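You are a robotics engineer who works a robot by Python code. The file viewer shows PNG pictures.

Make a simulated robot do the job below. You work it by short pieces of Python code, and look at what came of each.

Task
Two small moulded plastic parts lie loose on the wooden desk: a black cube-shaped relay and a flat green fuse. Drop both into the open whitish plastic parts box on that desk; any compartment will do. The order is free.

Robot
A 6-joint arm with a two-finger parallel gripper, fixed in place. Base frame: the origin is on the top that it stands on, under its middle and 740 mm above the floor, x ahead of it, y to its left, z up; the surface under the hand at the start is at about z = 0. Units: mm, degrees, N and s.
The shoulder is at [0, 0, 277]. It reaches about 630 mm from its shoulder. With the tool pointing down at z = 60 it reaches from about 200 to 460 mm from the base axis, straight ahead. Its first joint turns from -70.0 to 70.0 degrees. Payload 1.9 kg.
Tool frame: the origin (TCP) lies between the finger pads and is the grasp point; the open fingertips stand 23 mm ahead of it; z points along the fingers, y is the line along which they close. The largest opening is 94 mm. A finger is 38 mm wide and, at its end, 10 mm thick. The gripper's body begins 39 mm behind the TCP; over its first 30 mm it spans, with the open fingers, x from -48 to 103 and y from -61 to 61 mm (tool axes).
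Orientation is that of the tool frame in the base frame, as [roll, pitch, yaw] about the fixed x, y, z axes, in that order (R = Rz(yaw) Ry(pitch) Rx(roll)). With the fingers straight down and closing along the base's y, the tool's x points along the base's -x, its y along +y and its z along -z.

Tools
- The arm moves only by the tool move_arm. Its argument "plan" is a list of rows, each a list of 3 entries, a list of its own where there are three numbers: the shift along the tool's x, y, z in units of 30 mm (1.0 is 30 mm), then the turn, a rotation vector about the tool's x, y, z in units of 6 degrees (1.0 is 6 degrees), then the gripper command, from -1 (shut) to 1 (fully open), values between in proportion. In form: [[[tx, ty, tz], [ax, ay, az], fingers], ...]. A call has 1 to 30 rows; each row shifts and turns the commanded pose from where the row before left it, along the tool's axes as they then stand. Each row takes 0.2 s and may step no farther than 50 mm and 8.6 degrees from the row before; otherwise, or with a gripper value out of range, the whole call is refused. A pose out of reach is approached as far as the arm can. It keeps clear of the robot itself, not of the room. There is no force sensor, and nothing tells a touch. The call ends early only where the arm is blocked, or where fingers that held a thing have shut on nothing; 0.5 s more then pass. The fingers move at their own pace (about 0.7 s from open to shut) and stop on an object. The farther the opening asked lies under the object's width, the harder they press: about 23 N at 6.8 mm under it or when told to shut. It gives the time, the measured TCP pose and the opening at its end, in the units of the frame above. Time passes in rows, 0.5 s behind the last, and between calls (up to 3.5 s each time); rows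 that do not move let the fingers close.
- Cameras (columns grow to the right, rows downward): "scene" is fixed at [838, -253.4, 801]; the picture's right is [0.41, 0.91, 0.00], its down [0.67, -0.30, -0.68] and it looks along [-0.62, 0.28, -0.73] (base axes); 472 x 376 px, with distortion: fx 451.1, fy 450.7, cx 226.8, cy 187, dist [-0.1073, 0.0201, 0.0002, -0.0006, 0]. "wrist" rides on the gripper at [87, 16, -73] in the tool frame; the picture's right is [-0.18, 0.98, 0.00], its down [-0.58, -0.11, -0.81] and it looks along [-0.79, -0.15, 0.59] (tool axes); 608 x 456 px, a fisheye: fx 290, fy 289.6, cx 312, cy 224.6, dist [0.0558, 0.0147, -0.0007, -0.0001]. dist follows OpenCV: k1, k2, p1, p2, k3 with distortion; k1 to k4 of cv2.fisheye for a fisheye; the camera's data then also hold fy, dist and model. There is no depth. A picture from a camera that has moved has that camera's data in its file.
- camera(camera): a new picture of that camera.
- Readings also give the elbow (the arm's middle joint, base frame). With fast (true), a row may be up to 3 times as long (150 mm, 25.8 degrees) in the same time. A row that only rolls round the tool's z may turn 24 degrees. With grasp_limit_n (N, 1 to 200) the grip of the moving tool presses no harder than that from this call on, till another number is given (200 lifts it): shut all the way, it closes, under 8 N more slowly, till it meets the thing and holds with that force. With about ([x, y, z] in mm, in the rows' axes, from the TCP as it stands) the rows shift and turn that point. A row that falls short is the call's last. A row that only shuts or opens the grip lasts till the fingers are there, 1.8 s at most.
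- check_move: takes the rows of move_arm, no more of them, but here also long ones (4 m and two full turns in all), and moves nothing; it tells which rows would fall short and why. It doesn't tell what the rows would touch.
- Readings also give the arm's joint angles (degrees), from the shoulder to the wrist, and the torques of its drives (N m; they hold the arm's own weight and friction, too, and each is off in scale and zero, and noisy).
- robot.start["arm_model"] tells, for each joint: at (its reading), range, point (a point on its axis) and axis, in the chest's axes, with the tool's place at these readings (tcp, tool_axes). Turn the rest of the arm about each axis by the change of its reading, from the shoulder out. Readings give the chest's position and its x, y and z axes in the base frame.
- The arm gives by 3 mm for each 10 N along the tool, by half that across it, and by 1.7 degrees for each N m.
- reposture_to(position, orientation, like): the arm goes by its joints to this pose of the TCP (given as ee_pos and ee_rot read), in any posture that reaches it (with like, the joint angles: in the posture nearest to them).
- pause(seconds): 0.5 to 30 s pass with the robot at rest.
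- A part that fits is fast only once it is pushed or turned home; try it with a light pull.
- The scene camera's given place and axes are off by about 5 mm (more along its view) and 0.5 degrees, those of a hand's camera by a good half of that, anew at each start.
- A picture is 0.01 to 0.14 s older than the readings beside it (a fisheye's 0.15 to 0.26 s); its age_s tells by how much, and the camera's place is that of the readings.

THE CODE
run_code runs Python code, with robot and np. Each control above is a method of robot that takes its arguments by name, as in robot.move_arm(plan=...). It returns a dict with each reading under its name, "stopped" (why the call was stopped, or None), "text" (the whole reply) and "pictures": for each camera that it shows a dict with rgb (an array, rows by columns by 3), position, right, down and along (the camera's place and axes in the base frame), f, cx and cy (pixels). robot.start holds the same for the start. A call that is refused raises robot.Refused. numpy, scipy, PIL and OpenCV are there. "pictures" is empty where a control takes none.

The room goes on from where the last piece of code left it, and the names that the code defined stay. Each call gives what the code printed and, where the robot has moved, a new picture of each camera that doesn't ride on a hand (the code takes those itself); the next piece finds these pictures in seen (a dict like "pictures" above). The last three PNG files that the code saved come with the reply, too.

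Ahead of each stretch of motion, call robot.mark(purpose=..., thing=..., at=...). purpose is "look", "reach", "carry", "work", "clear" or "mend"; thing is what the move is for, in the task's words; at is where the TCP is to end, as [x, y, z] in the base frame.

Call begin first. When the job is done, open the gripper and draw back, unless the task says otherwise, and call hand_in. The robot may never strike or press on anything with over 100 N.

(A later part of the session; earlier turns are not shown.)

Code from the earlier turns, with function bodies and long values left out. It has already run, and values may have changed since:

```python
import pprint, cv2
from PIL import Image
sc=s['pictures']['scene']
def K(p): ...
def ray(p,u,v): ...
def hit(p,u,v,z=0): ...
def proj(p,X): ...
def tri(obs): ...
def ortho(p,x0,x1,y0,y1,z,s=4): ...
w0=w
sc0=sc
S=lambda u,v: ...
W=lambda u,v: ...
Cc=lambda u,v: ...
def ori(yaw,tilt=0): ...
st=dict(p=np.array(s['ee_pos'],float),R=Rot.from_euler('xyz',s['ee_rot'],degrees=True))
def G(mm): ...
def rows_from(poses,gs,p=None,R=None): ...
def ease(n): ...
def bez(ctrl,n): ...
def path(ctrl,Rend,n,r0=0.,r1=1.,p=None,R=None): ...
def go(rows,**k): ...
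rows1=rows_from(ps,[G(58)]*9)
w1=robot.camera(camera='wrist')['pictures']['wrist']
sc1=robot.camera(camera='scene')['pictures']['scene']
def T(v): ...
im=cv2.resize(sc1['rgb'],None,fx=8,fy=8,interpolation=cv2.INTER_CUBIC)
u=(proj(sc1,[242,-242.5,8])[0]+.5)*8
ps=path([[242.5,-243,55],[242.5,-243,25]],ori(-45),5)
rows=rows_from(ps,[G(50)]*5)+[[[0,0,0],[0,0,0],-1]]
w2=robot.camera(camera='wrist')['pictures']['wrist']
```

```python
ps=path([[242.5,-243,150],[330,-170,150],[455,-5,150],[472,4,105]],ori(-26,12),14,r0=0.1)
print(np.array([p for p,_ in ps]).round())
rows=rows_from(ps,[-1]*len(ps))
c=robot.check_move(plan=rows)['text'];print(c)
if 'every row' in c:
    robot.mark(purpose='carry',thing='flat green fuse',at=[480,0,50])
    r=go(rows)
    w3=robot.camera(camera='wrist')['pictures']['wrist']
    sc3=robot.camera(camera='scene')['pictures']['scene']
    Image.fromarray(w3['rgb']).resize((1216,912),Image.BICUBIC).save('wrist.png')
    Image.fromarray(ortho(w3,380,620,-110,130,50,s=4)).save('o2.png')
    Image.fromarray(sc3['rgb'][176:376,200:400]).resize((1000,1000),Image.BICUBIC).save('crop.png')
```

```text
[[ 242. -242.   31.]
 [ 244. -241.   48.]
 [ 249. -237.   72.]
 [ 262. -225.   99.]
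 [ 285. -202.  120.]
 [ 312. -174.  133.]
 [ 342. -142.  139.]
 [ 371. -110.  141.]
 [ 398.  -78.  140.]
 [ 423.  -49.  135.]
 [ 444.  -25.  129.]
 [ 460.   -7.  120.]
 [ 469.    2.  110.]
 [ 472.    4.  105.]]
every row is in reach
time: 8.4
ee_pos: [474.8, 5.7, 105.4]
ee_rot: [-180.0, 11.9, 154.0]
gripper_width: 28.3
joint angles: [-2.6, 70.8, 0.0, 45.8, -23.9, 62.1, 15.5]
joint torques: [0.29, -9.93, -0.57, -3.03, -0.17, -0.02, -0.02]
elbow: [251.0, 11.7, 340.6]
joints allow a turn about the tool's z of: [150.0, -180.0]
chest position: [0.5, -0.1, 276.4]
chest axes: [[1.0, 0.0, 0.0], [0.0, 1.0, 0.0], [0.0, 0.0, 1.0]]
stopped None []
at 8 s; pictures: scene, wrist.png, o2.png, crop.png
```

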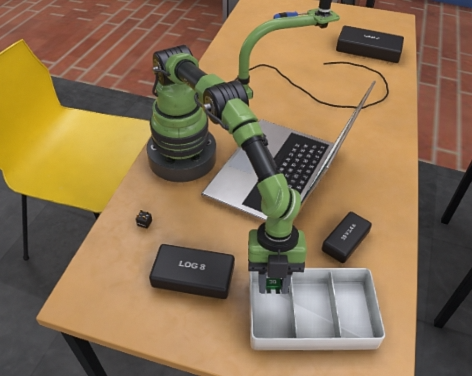

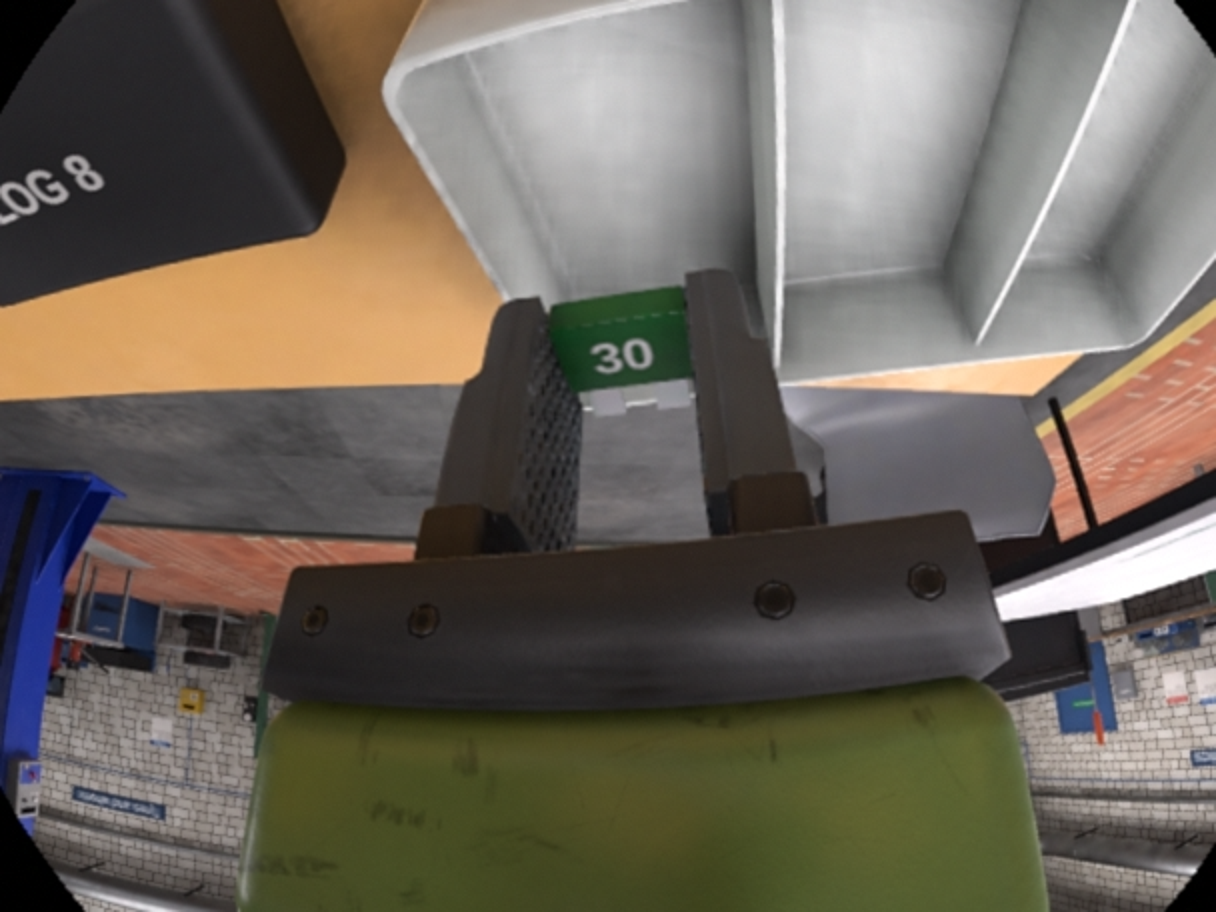

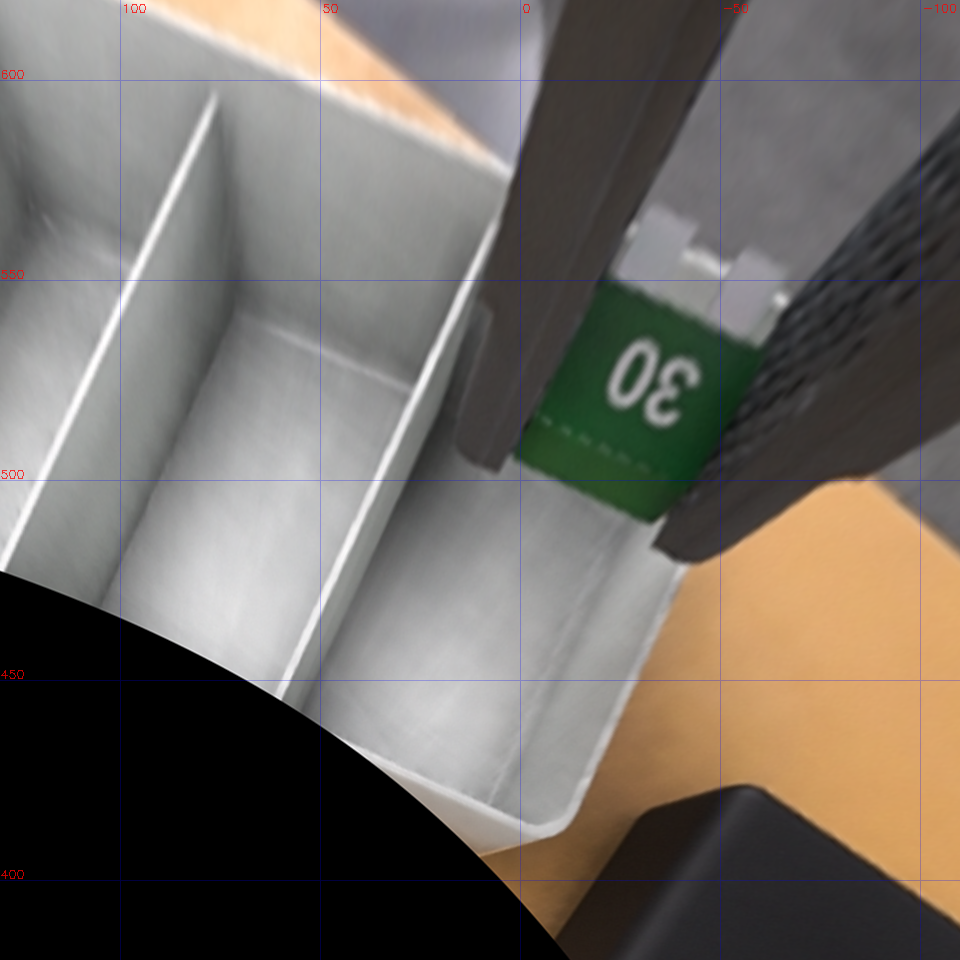

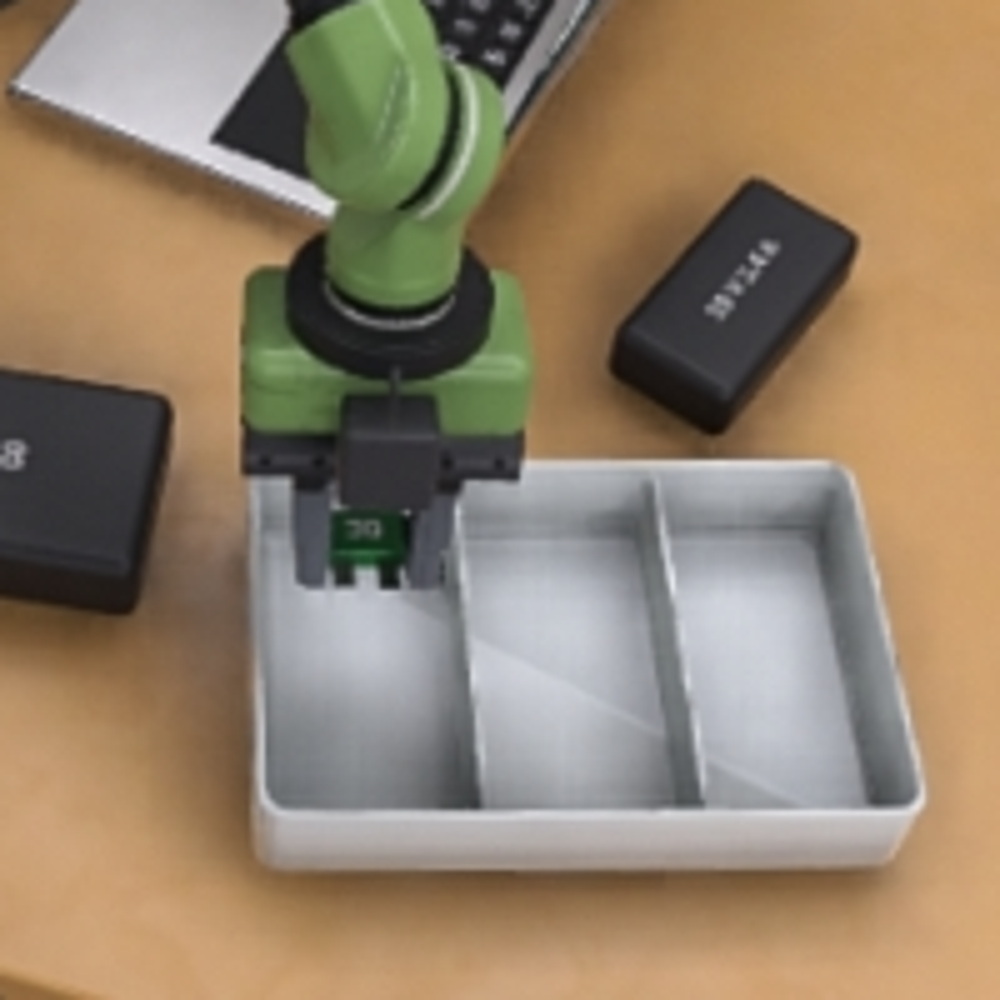

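```python
print(tri([(w0,*W(1045,330)),(w3,*W(392,88))]))
A=np.array([np.cos(np.radians(-26)),np.sin(np.radians(-26)),0]);N=np.array([-A[1],A[0],0])
def B(a,n,z): return a*A+n*N+np.array([0,0,z])
tg=B(447,209.7,52);print(tg)
ps=path([B(442,209.7,90),tg],ori(-26,17),5)
rows=rows_from(ps,[-1]*len(ps))
c=robot.check_move(plan=rows)['text'];print(c)
if 'every row' in c:
    robot.mark(purpose='carry',thing='flat green fuse',at=[round(float(x)) for x in tg])
    r=go(rows)
    if np.linalg.norm(st['p']-tg)<5 and r['stopped'] is None:
        robot.mark(purpose='clear',thing='flat green fuse',at=[round(float(x)) for x in tg])
        r=go([[[0,0,0],[0,0,0],G(38)]])
    w4=robot.camera(camera='wrist')['pictures']['wrist']
    sc4=robot.camera(camera='scene')['pictures']['scene']
    Image.fromarray(w4['rgb']).resize((1216,912),Image.BICUBIC).save('wrist.png')
    Image.fromarray(sc4['rgb'][176:376,200:400]).resize((1000,1000),Image.BICUBIC).save('crop.png')
    av=dict(sc4);av['rgb']=np.mean([x['rgb'].astype(float) for x in (sc0,sc3,sc4)],0).astype(np.uint8)
    Image.fromarray(ortho(av,130,230,-210,-110,0,s=8)).save('o3.png')
```

```text
(array([410.5,  -3.9,  54.8]), [2.6, 2.6])
[493.68736818  -7.47479111  52.        ]
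every row is in reach
time: 10.0
ee_pos: [491.7, -10.1, 52.7]
ee_rot: [-180.0, 17.3, 153.9]
gripper_width: 28.3
joint angles: [-1.4, 82.1, 0.0, 36.5, -25.2, 54.3, 19.5]
joint torques: [-0.2, -11.14, -0.68, -2.91, -0.26, -0.19, 0.07]
elbow: [258.0, 5.2, 286.2]
joints allow a turn about the tool's z of: [150.0, -190.0]
chest position: [0.5, -0.1, 276.4]
chest axes: [[1.0, 0.0, 0.0], [0.0, 1.0, 0.0], [0.0, 0.0, 1.0]]
stopped None []
time: 10.6
ee_pos: [490.8, -9.7, 52.4]
ee_rot: [179.9, 17.2, 154.0]
gripper_width: 38.0
joint angles: [-1.5, 81.7, 0.0, 37.5, -25.1, 53.5, 20.0]
joint torques: [0.4, -9.83, -0.44, -3.27, -0.18, -0.08, -0.03]
elbow: [256.2, 5.5, 292.1]
joints allow a turn about the tool's z of: [150.0, -190.0]
chest position: [0.5, -0.1, 276.4]
chest axes: [[1.0, 0.0, 0.0], [0.0, 1.0, 0.0], [0.0, 0.0, 1.0]]
stopped None []
at 11 s; pictures: scene, wrist.png, crop.png, o3.png
```

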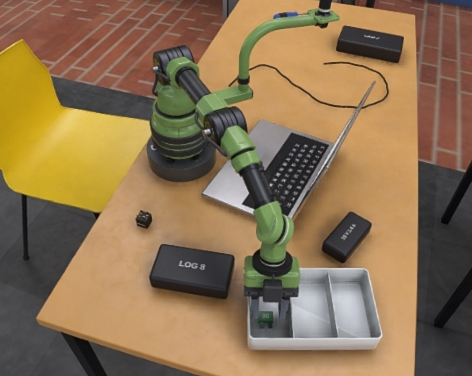

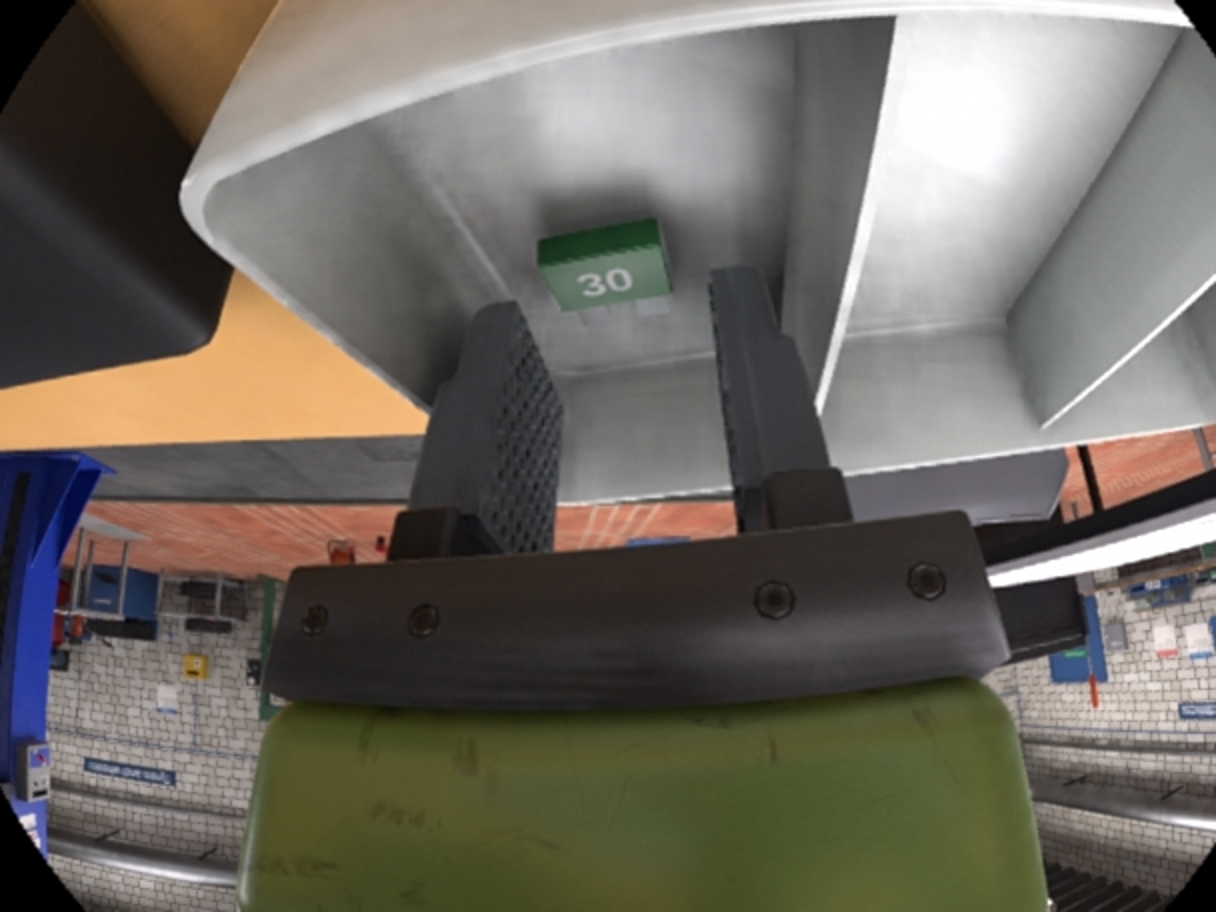

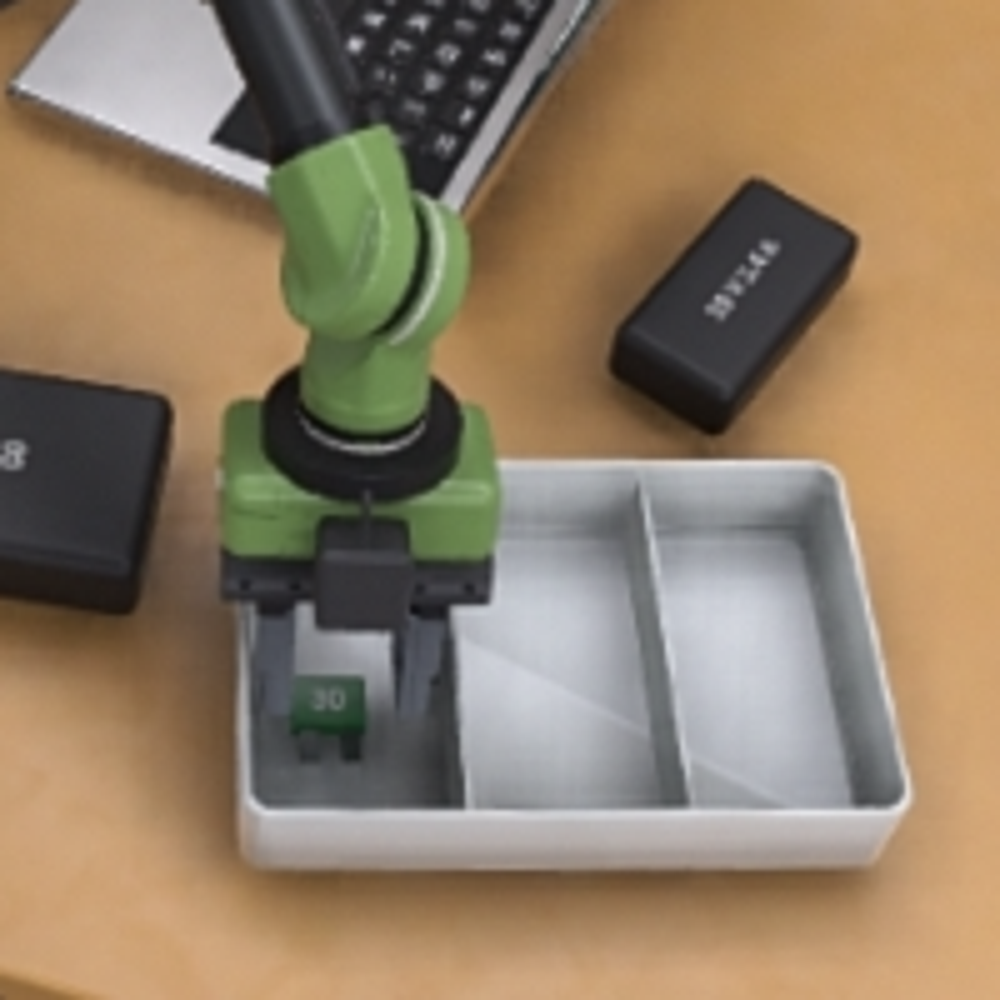

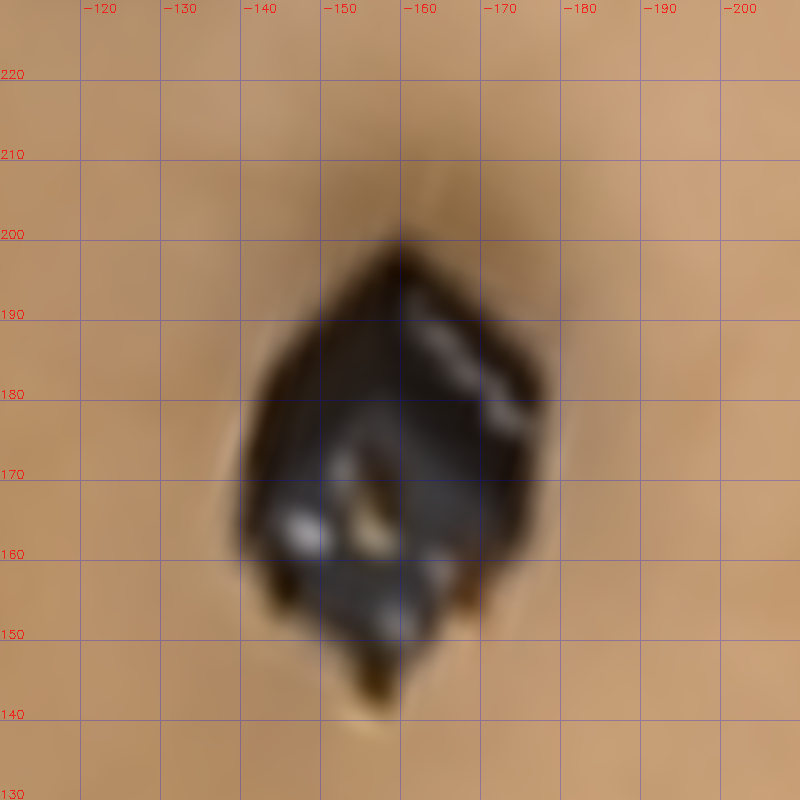

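```python
for z in (48,52,56,60):
    out=[]
    for cam,pts in ((w3,[(500,38),(450,205),(900,370),(779,200)]),(w4,[(500,62),(330,333),(950,456),(855,280)])):
        h=[hit(cam,*W(u,v),z) for u,v in pts]
        out.append([round(h[0]@A,1),round(h[2]@A,1),round(h[1]@N,1),round(h[3]@N,1)])
    print(z,np.array(out).tolist())
p0=st['p']
ps=path([p0+4*N-8*A+[0,0,70],p0+6*N-15*A+[0,0,110],[400,0,160],[200,-140,160],[173,-157,130],[173,-157,88]],ori(-45),15,r0=0.12,r1=0.95)
print(np.array([[*p,p@A,p@N] for p,_ in ps]).round())
gs=[G(38) if (i<5) else G(58) for i in range(len(ps))]
rows=rows_from(ps,gs)
c=robot.check_move(plan=rows)['text'];print(c, max(np.linalg.norm(x[0])*30 for x in rows))
if 'every row' in c:
    robot.mark(purpose='reach',thing='black cube-shaped relay',at=[173,-157,28])
    r=go(rows)
    w5=robot.camera(camera='wrist')['pictures']['wrist']
    sc5=robot.camera(camera='scene')['pictures']['scene']
    Image.fromarray(w5['rgb']).resize((1216,912),Image.BICUBIC).save('wrist.png')
    Image.fromarray(ortho(w5,125,225,-210,-110,25,s=8)).save('o2.png')
    Image.fromarray(sc5['rgb'][176:376,200:400]).resize((1000,1000),Image.BICUBIC).save('crop.png')
```

```text
48 [[372.8, 519.5, 171.1, 251.2], [371.4, 523.8, 163.3, 246.8]]
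52 [[371.1, 512.5, 173.1, 250.3], [369.0, 509.1, 168.0, 244.8]]
56 [[369.3, 505.5, 175.1, 249.4], [366.6, 494.4, 172.7, 242.8]]
60 [[367.6, 498.5, 177.1, 248.5], [364.2, 479.7, 177.4, 240.7]]
[[ 490.   -9.   58.  445.  207.]
 [ 489.   -8.   74.  443.  208.]
 [ 484.   -5.   97.  437.  207.]
 [ 468.   -6.  124.  423.  199.]
 [ 437.  -15.  141.  399.  178.]
 [ 399.  -30.  149.  372.  148.]
 [ 360.  -48.  151.  345.  115.]
 [ 321.  -68.  151.  319.   80.]
 [ 284.  -89.  148.  294.   44.]
 [ 249. -109.  143.  271.   11.]
 [ 218. -128.  135.  252.  -20.]
 [ 193. -144.  124.  237.  -45.]
 [ 178. -154.  108.  227.  -61.]
 [ 173. -157.   94.  224.  -65.]
 [ 173. -157.   88.  224.  -65.]]
every row is in reach 43.94312813171133
time: 14.0
ee_pos: [172.1, -157.0, 88.7]
ee_rot: [-179.9, -0.1, 135.2]
gripper_width: 58.3
joint angles: [42.2, 41.5, 0.0, 132.5, -1.7, 7.1, 0.8]
joint torques: [0.27, -5.53, -0.6, -0.66, -0.12, 0.02, 0.04]
elbow: [137.6, -126.5, 457.8]
joints allow a turn about the tool's z of: [170.0, -180.0]
chest position: [0.5, -0.1, 276.4]
chest axes: [[1.0, 0.0, 0.0], [0.0, 1.0, 0.0], [0.0, 0.0, 1.0]]
stopped None []
at 14 s; pictures: scene, wrist.png, o2.png, crop.png
```

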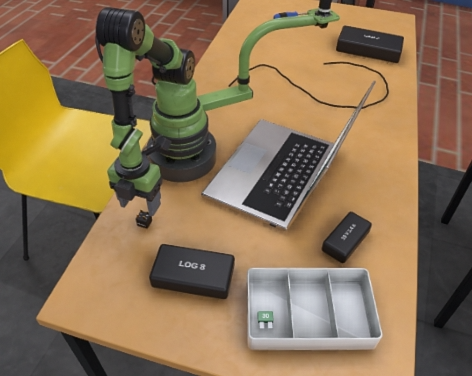

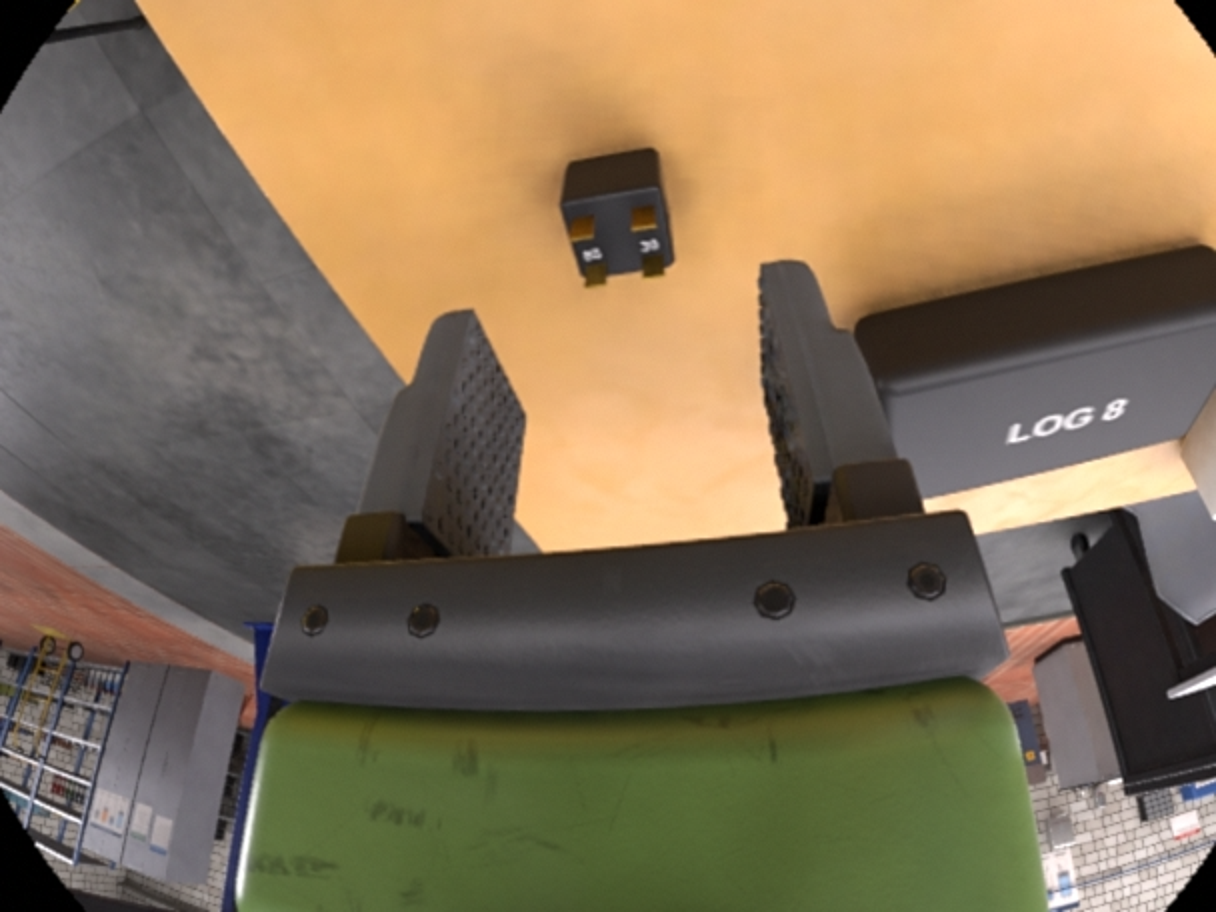

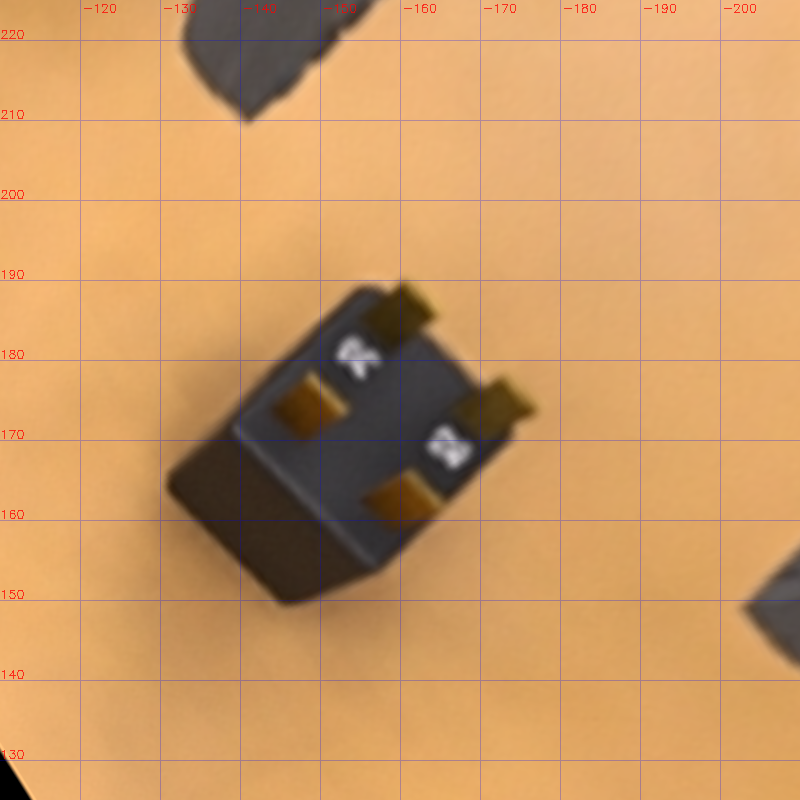

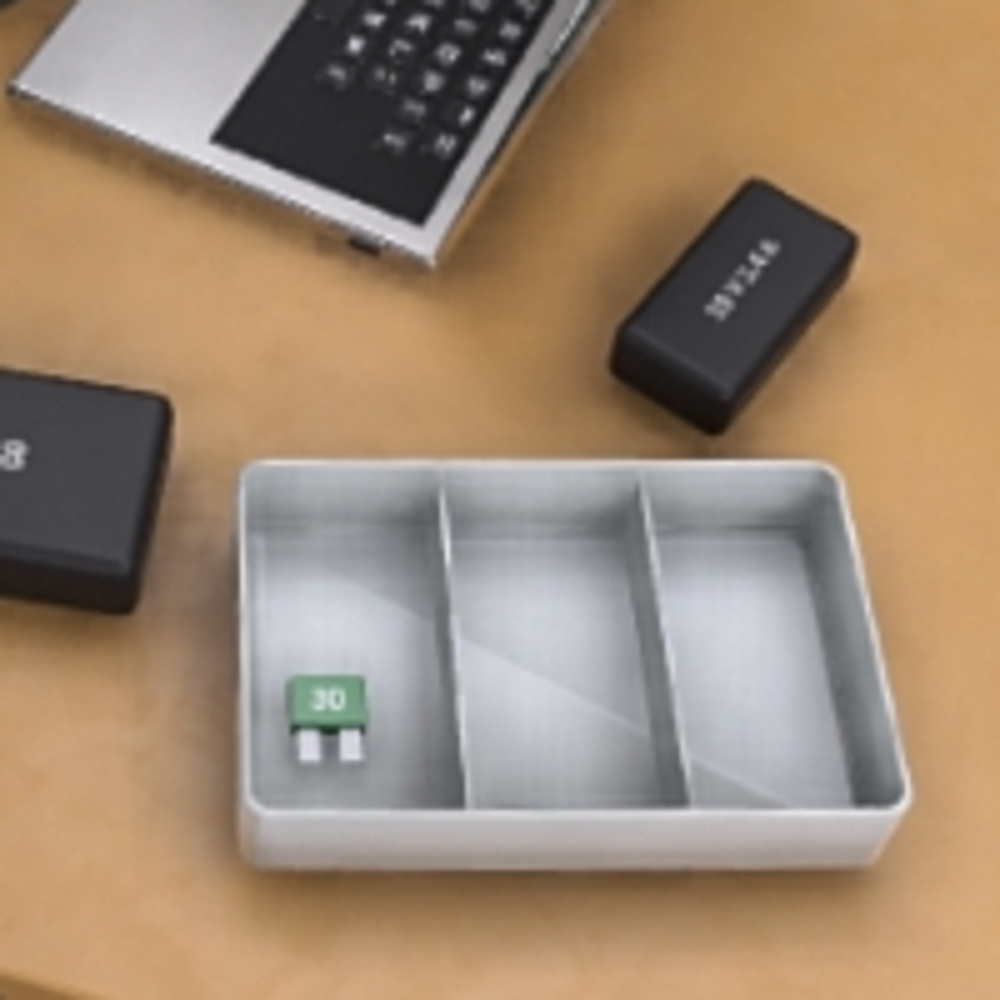

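```python
ps=path([[172.5,-157,55],[172.5,-157,31]],ori(-45,-5.5),5)
rows=rows_from(ps,[G(48)]*5)+[[[0,0,0],[0,0,0],-1]]
c=robot.check_move(plan=rows)['text'];print(c)
if 'every row' in c:
    robot.mark(purpose='reach',thing='black cube-shaped relay',at=[172.5,-157,31])
    r=go(rows,grasp_limit_n=15)
    w6=robot.camera(camera='wrist')['pictures']['wrist']
    Image.fromarray(w6['rgb']).resize((1216,912),Image.BICUBIC).save('wrist.png')
f=hit(w4,*W(604,282),11);print('fuse in box',f,f@A,f@N, hit(w4,*W(598,231),3)@A)
```

```text
every row is in reach
time: 16.8
ee_pos: [174.4, -156.9, 30.3]
ee_rot: [180.0, -5.3, 134.7]
gripper_width: 27.3
joint angles: [42.2, 56.4, 0.0, 124.2, 2.2, 5.5, -1.9]
joint torques: [-0.06, -6.71, -0.59, 0.01, 0.01, 0.08, -0.07]
elbow: [168.5, -151.9, 398.2]
joints allow a turn about the tool's z of: [180.0, -170.0]
chest position: [0.5, -0.1, 276.4]
chest axes: [[1.0, 0.0, 0.0], [0.0, 1.0, 0.0], [0.0, 0.0, 1.0]]
stopped None []
fuse in box [500.87884395 -21.53050871  11.        ] 459.62527665367423 200.2193401827581 449.3014044775386
at 17 s; pictures: scene, wrist.png
```

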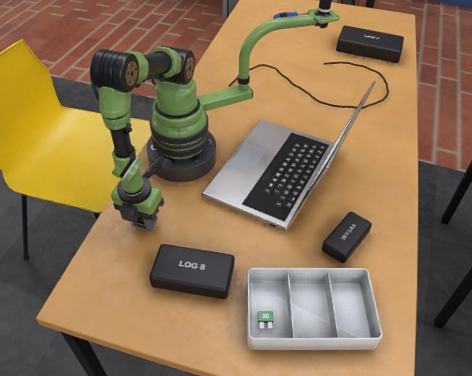

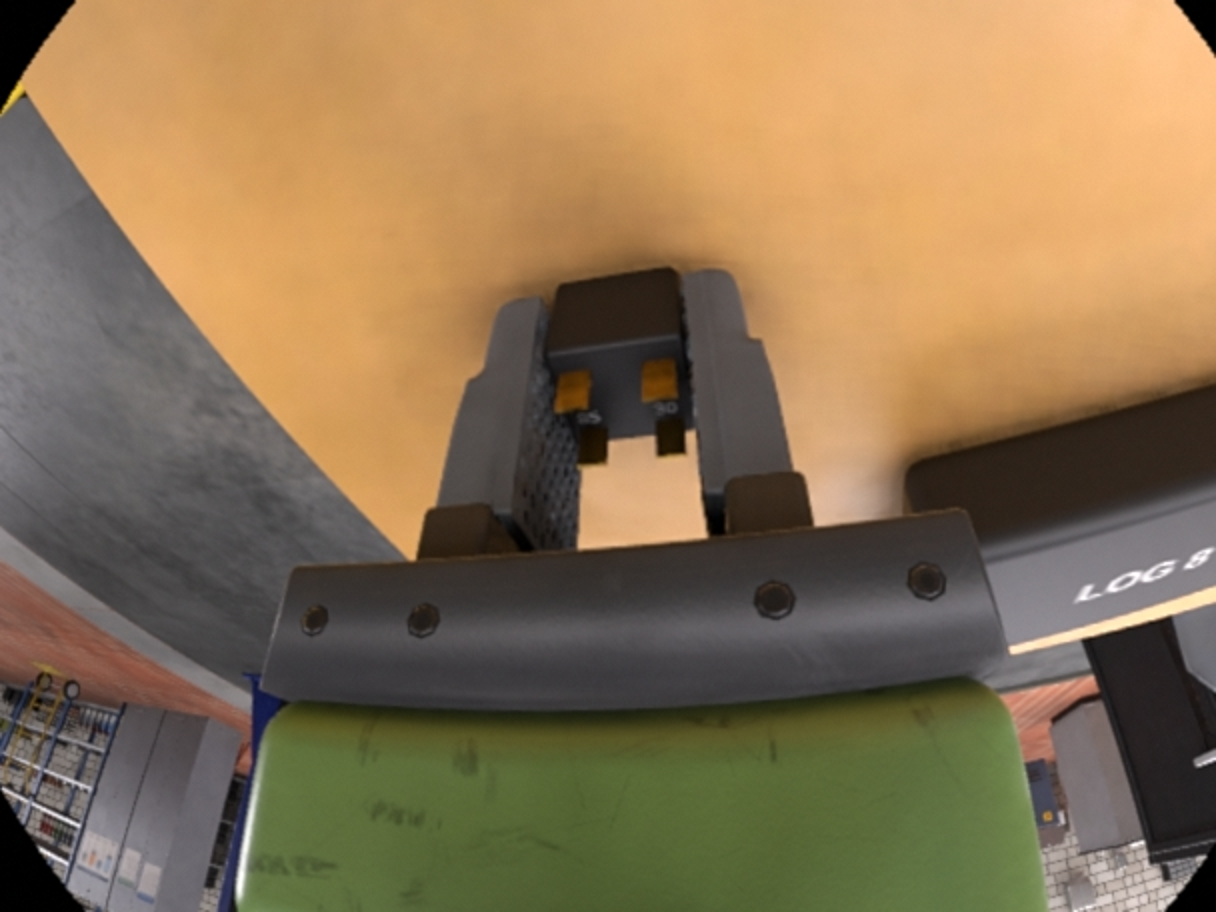

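```python
p0=st['p']
ps=path([p0+[4,-4,120],[290,-110,155],B(400,205,150),B(408,207,105)],ori(-26,7),14,r0=0.2)
print(np.array([p for p,_ in ps]).round())
rows=rows_from(ps,[-1]*len(ps))
c=robot.check_move(plan=rows)['text'];print(c, max(np.linalg.norm(x[0])*30 for x in rows))
if 'every row' in c:
    robot.mark(purpose='carry',thing='black cube-shaped relay',at=[round(float(x)) for x in B(410,208,58)])
    r=go(rows)
    w7=robot.camera(camera='wrist')['pictures']['wrist']
    sc7=robot.camera(camera='scene')['pictures']['scene']
    print(st['p']@A,st['p']@N)
    Image.fromarray(w7['rgb']).resize((1216,912),Image.BICUBIC).save('wrist.png')
    Image.fromarray(ortho(w7,380,620,-110,130,52,s=4)).save('o2.png')
    Image.fromarray(sc7['rgb'][176:376,200:400]).resize((1000,1000),Image.BICUBIC).save('crop.png')
```

```text
[[ 175. -157.   36.]
 [ 177. -157.   52.]
 [ 184. -155.   76.]
 [ 201. -147.  102.]
 [ 229. -133.  122.]
 [ 262. -114.  134.]
 [ 298.  -93.  141.]
 [ 334.  -71.  143.]
 [ 369.  -49.  142.]
 [ 400.  -29.  137.]
 [ 426.  -12.  131.]
 [ 445.    1.  121.]
 [ 456.    7.  110.]
 [ 457.    7.  105.]]
every row is in reach 42.37992980173516
time: 18.9
ee_pos: [248.0, -122.2, 127.8]
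ee_rot: [179.6, -3.2, 138.3]
gripper_width: 0.0
joint angles: [27.0, 37.5, 0.0, 116.9, -5.7, 33.1, 3.8]
joint torques: [0.34, -6.2, -0.54, -1.85, 0.03, 0.05, -0.02]
elbow: [159.4, -78.9, 468.4]
joints allow a turn about the tool's z of: [170.0, -170.0]
chest position: [0.5, -0.1, 276.4]
chest axes: [[1.0, 0.0, 0.0], [0.0, 1.0, 0.0], [0.0, 0.0, 1.0]]
stopped in row 6: the held thing left the tool; the commanded pose is now the measured one
stopped stopped in row 6: the held thing left the tool; the commanded pose is now the measured one []
276.4698776198187 -1.1165880540670148
at 19 s; pictures: scene, wrist.png, o2.png, crop.png
```

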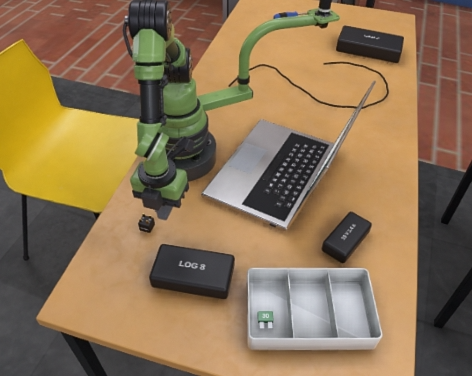

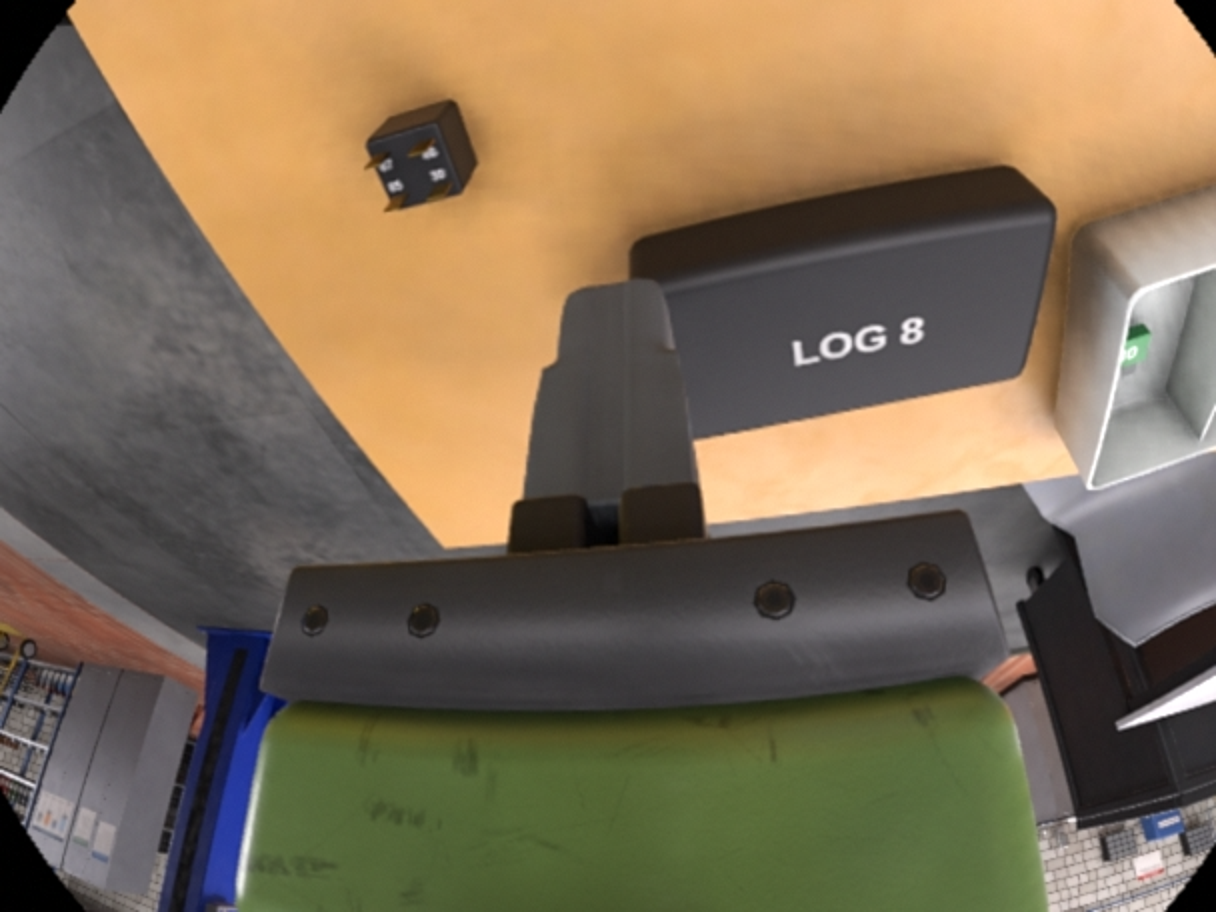

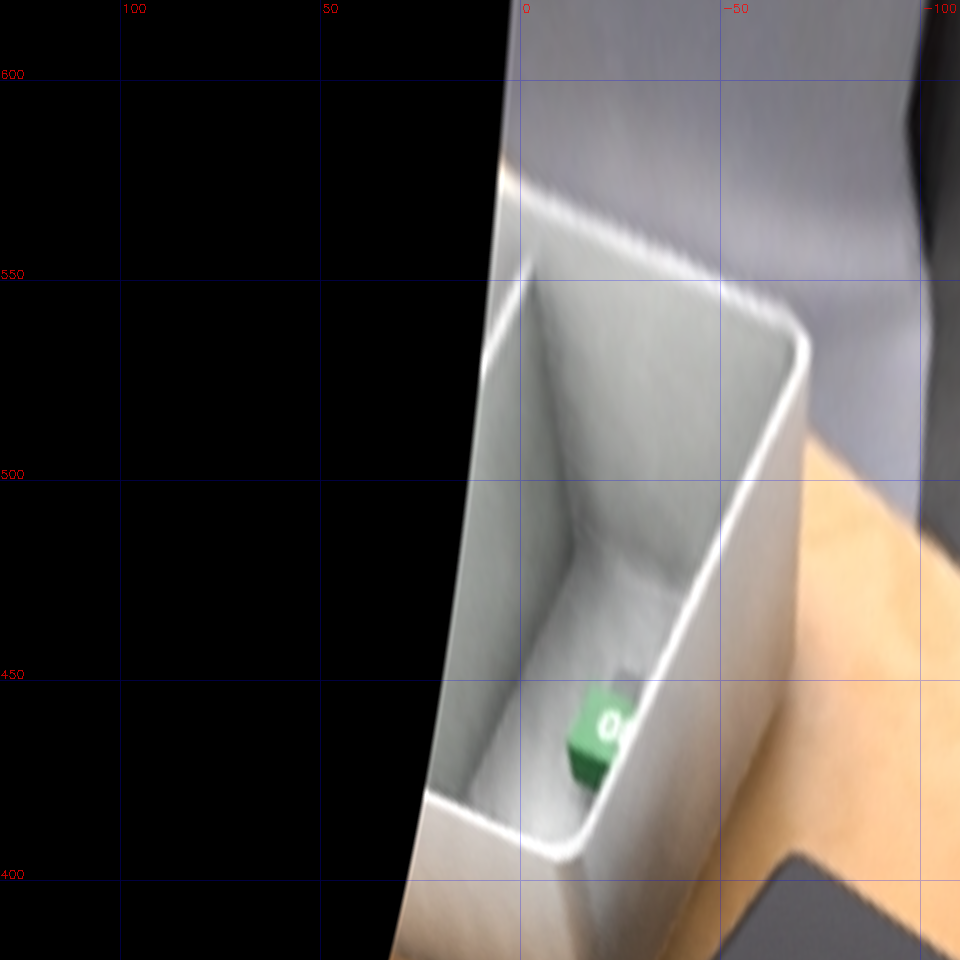

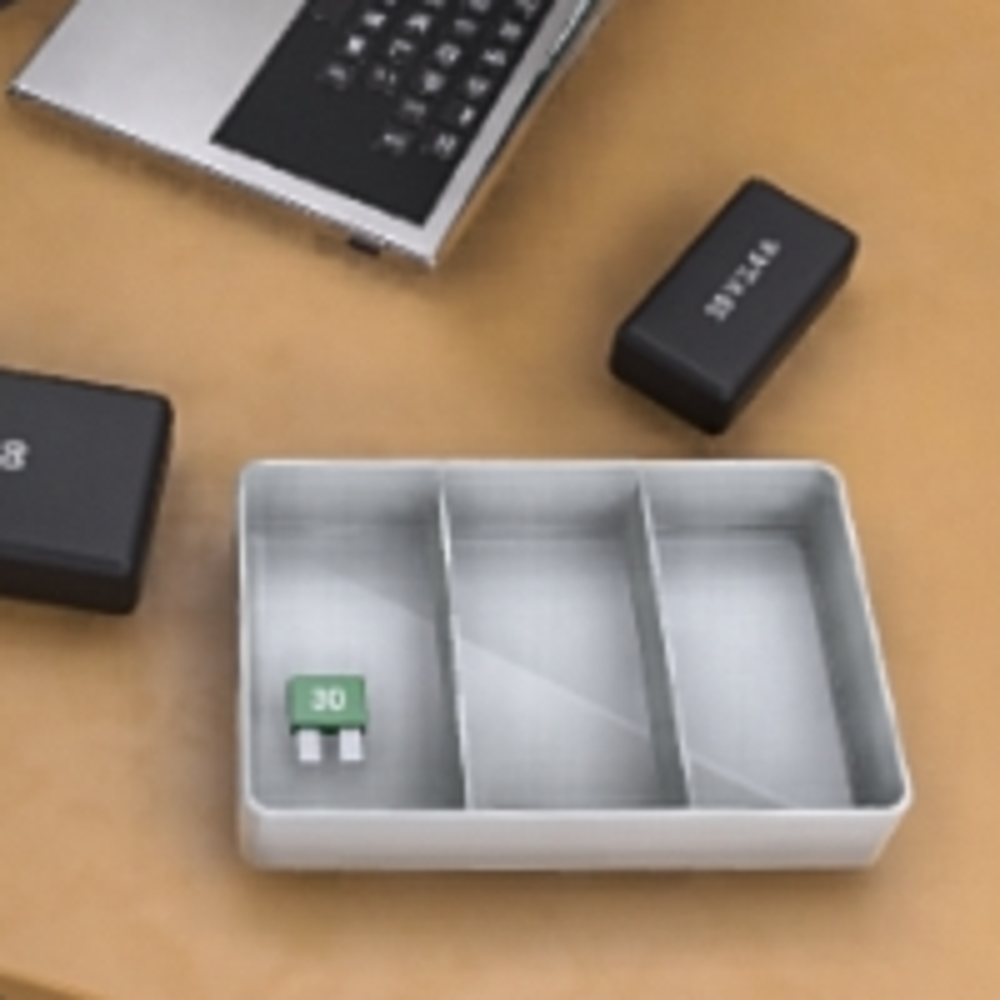

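```python
Image.fromarray(ortho(w7,135,235,-210,-110,24,s=8)).save('o2.png')
Image.fromarray(w7['rgb'][35:125,165:255]).resize((900,900),Image.BICUBIC).save('crop.png')
Image.fromarray(w6['rgb'][120:260,240:380]).resize((980,980),Image.BICUBIC).save('wrist.png')
for z in (20,22,25,28):
    c=np.array([hit(w7,*W(u,v),z) for u,v in [(366,143),(439,121),(463,194),(394,210)]])
    print(z,c.mean(0).round(1),np.linalg.norm(c-np.roll(c,1,0),axis=1).round(1),np.degrees(np.arctan2(*(c[1]-c[0]+c[2]-c[3])[[1,0]])),np.degrees(np.arctan2(*(c[2]-c[1]+c[3]-c[0])[[1,0]])), c[1].round(1))
c=np.array([hit(w7,*W(u,v),0) for u,v in [(387,118),(455,98),(478,163)]]);print(c.round(1),(c[0]+c[2])/2,np.linalg.norm(np.diff(c,axis=0),axis=1))
```

```text
20 [ 187.6 -158.6   20. ] [26.4 27.  27.  26.7] 47.27609028447673 -44.065783726142186 [ 187.  -139.3   20. ]
22 [ 187.7 -157.5   22. ] [26.1 26.7 26.7 26.4] 47.27609028447676 -44.06578372614224 [ 187.2 -138.4   22. ]
25 [ 187.9 -155.8   25. ] [25.7 26.2 26.3 25.9] 47.27609028447676 -44.06578372614225 [ 187.3 -137.    25. ]
28 [ 188.1 -154.2   28. ] [25.2 25.8 25.8 25.5] 47.27609028447676 -44.065783726142215 [ 187.5 -135.7   28. ]
[[ 168.8 -157.3    0. ]
 [ 186.7 -137.6    0. ]
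 [ 205.8 -154.8    0. ]] [ 187.33791976 -156.04491246    0.        ] [26.5685493  25.71826948]
at 19 s; pictures: o2.png, crop.png, wrist.png
```

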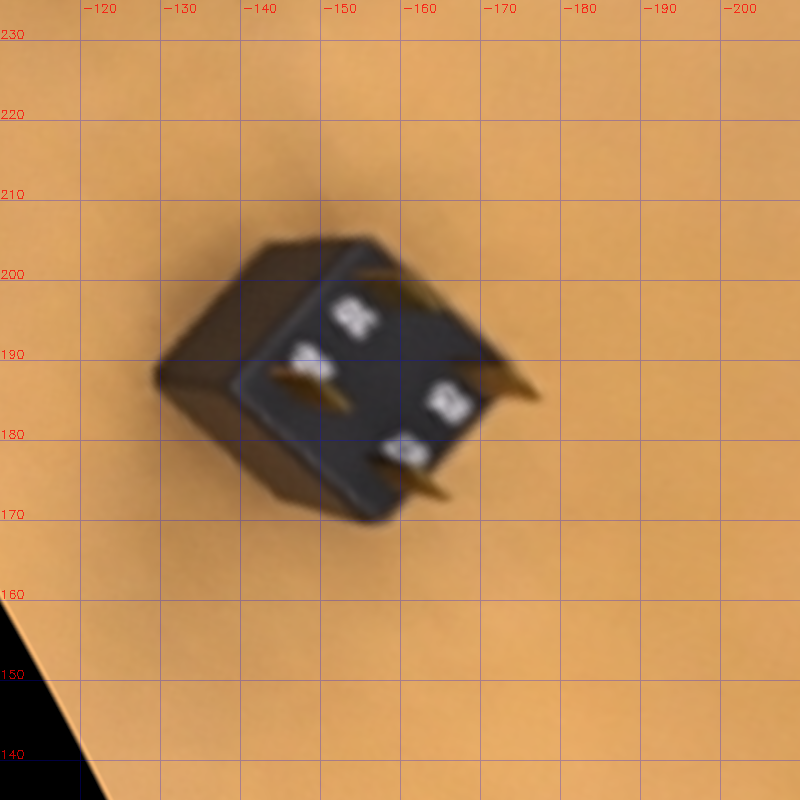

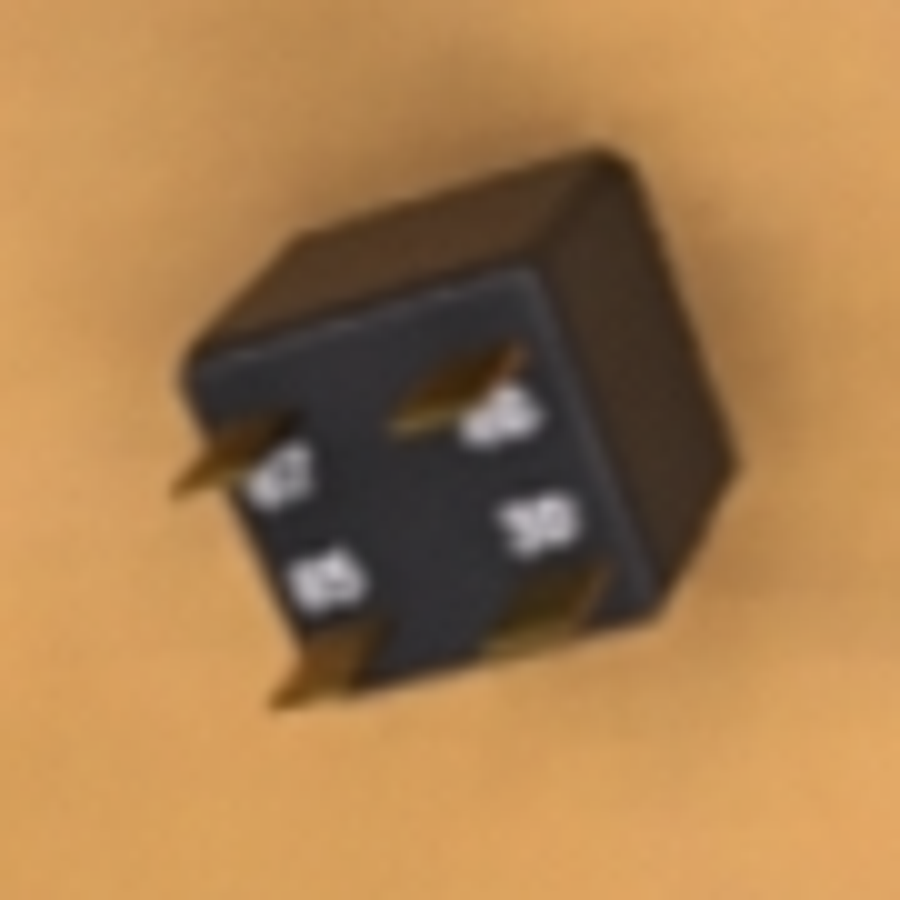

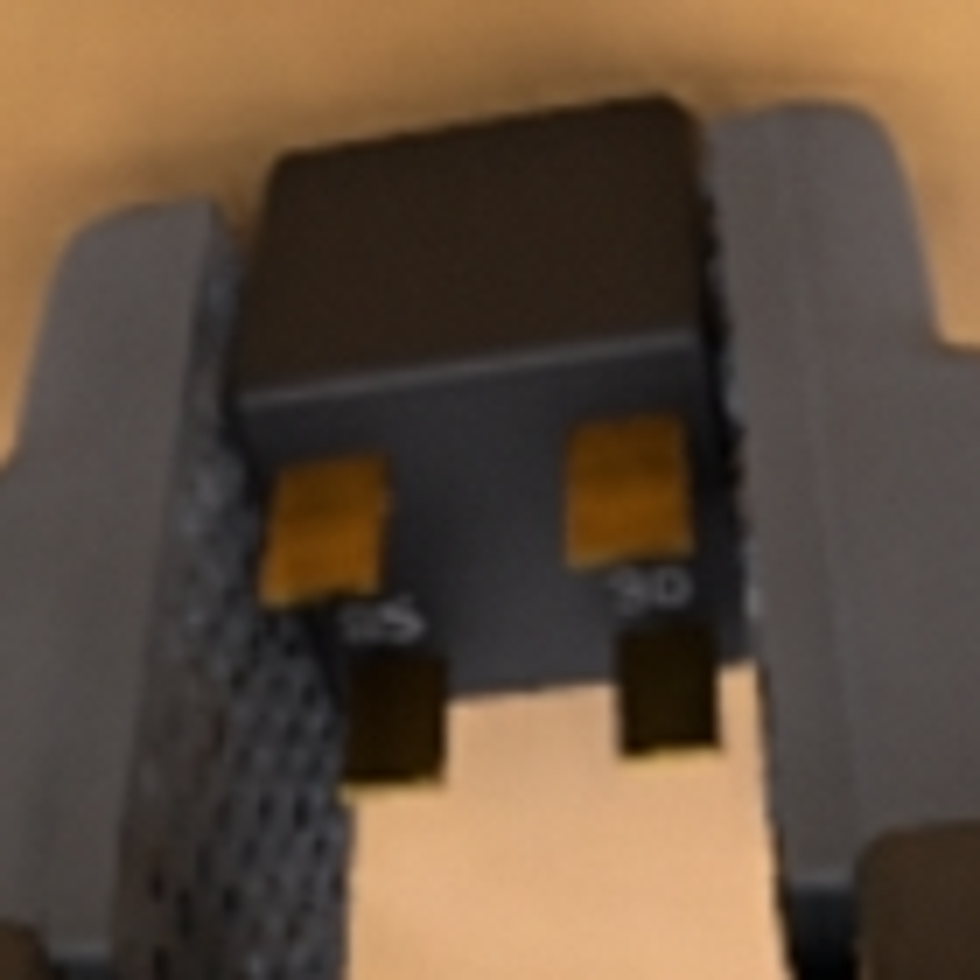

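```python
tg=np.array([188.5,-156.8,27.5])
ps=path([[192,-155,128],[188.5,-156.8,120],[188.5,-156.8,90],tg],ori(-43.5,-4),9,r1=0.6)
print(np.array([p for p,_ in ps]).round())
rows=rows_from(ps,[G(56)]*len(ps))
c=robot.check_move(plan=rows)['text'];print(c)
if 'every row' in c:
    robot.mark(purpose='mend',thing='black cube-shaped relay',at=tg.tolist())
    r=go(rows,grasp_limit_n=200)
    w8=robot.camera(camera='wrist')['pictures']['wrist']
    Image.fromarray(w8['rgb']).resize((1216,912),Image.BICUBIC).save('wrist.png')
    Image.fromarray(ortho(w8,135,235,-210,-110,25,s=8)).save('o2.png')
```

```text
[[ 243. -125.  128.]
 [ 231. -132.  127.]
 [ 214. -142.  125.]
 [ 196. -153.  115.]
 [ 190. -156.   91.]
 [ 189. -157.   67.]
 [ 189. -157.   47.]
 [ 189. -157.   33.]
 [ 188. -157.   28.]]
every row is in reach
time: 21.2
ee_pos: [188.7, -156.3, 26.9]
ee_rot: [179.8, -4.0, 136.3]
gripper_width: 56.1
joint angles: [40.0, 57.2, 0.0, 122.0, 4.0, 5.5, -3.1]
joint torques: [-0.51, -6.27, -0.55, -0.13, 0.03, 0.02, -0.02]
elbow: [175.6, -148.4, 396.6]
joints allow a turn about the tool's z of: [180.0, -170.0]
chest position: [0.5, -0.1, 276.4]
chest axes: [[1.0, 0.0, 0.0], [0.0, 1.0, 0.0], [0.0, 0.0, 1.0]]
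stopped None []
at 21 s; pictures: scene, wrist.png, o2.png
```

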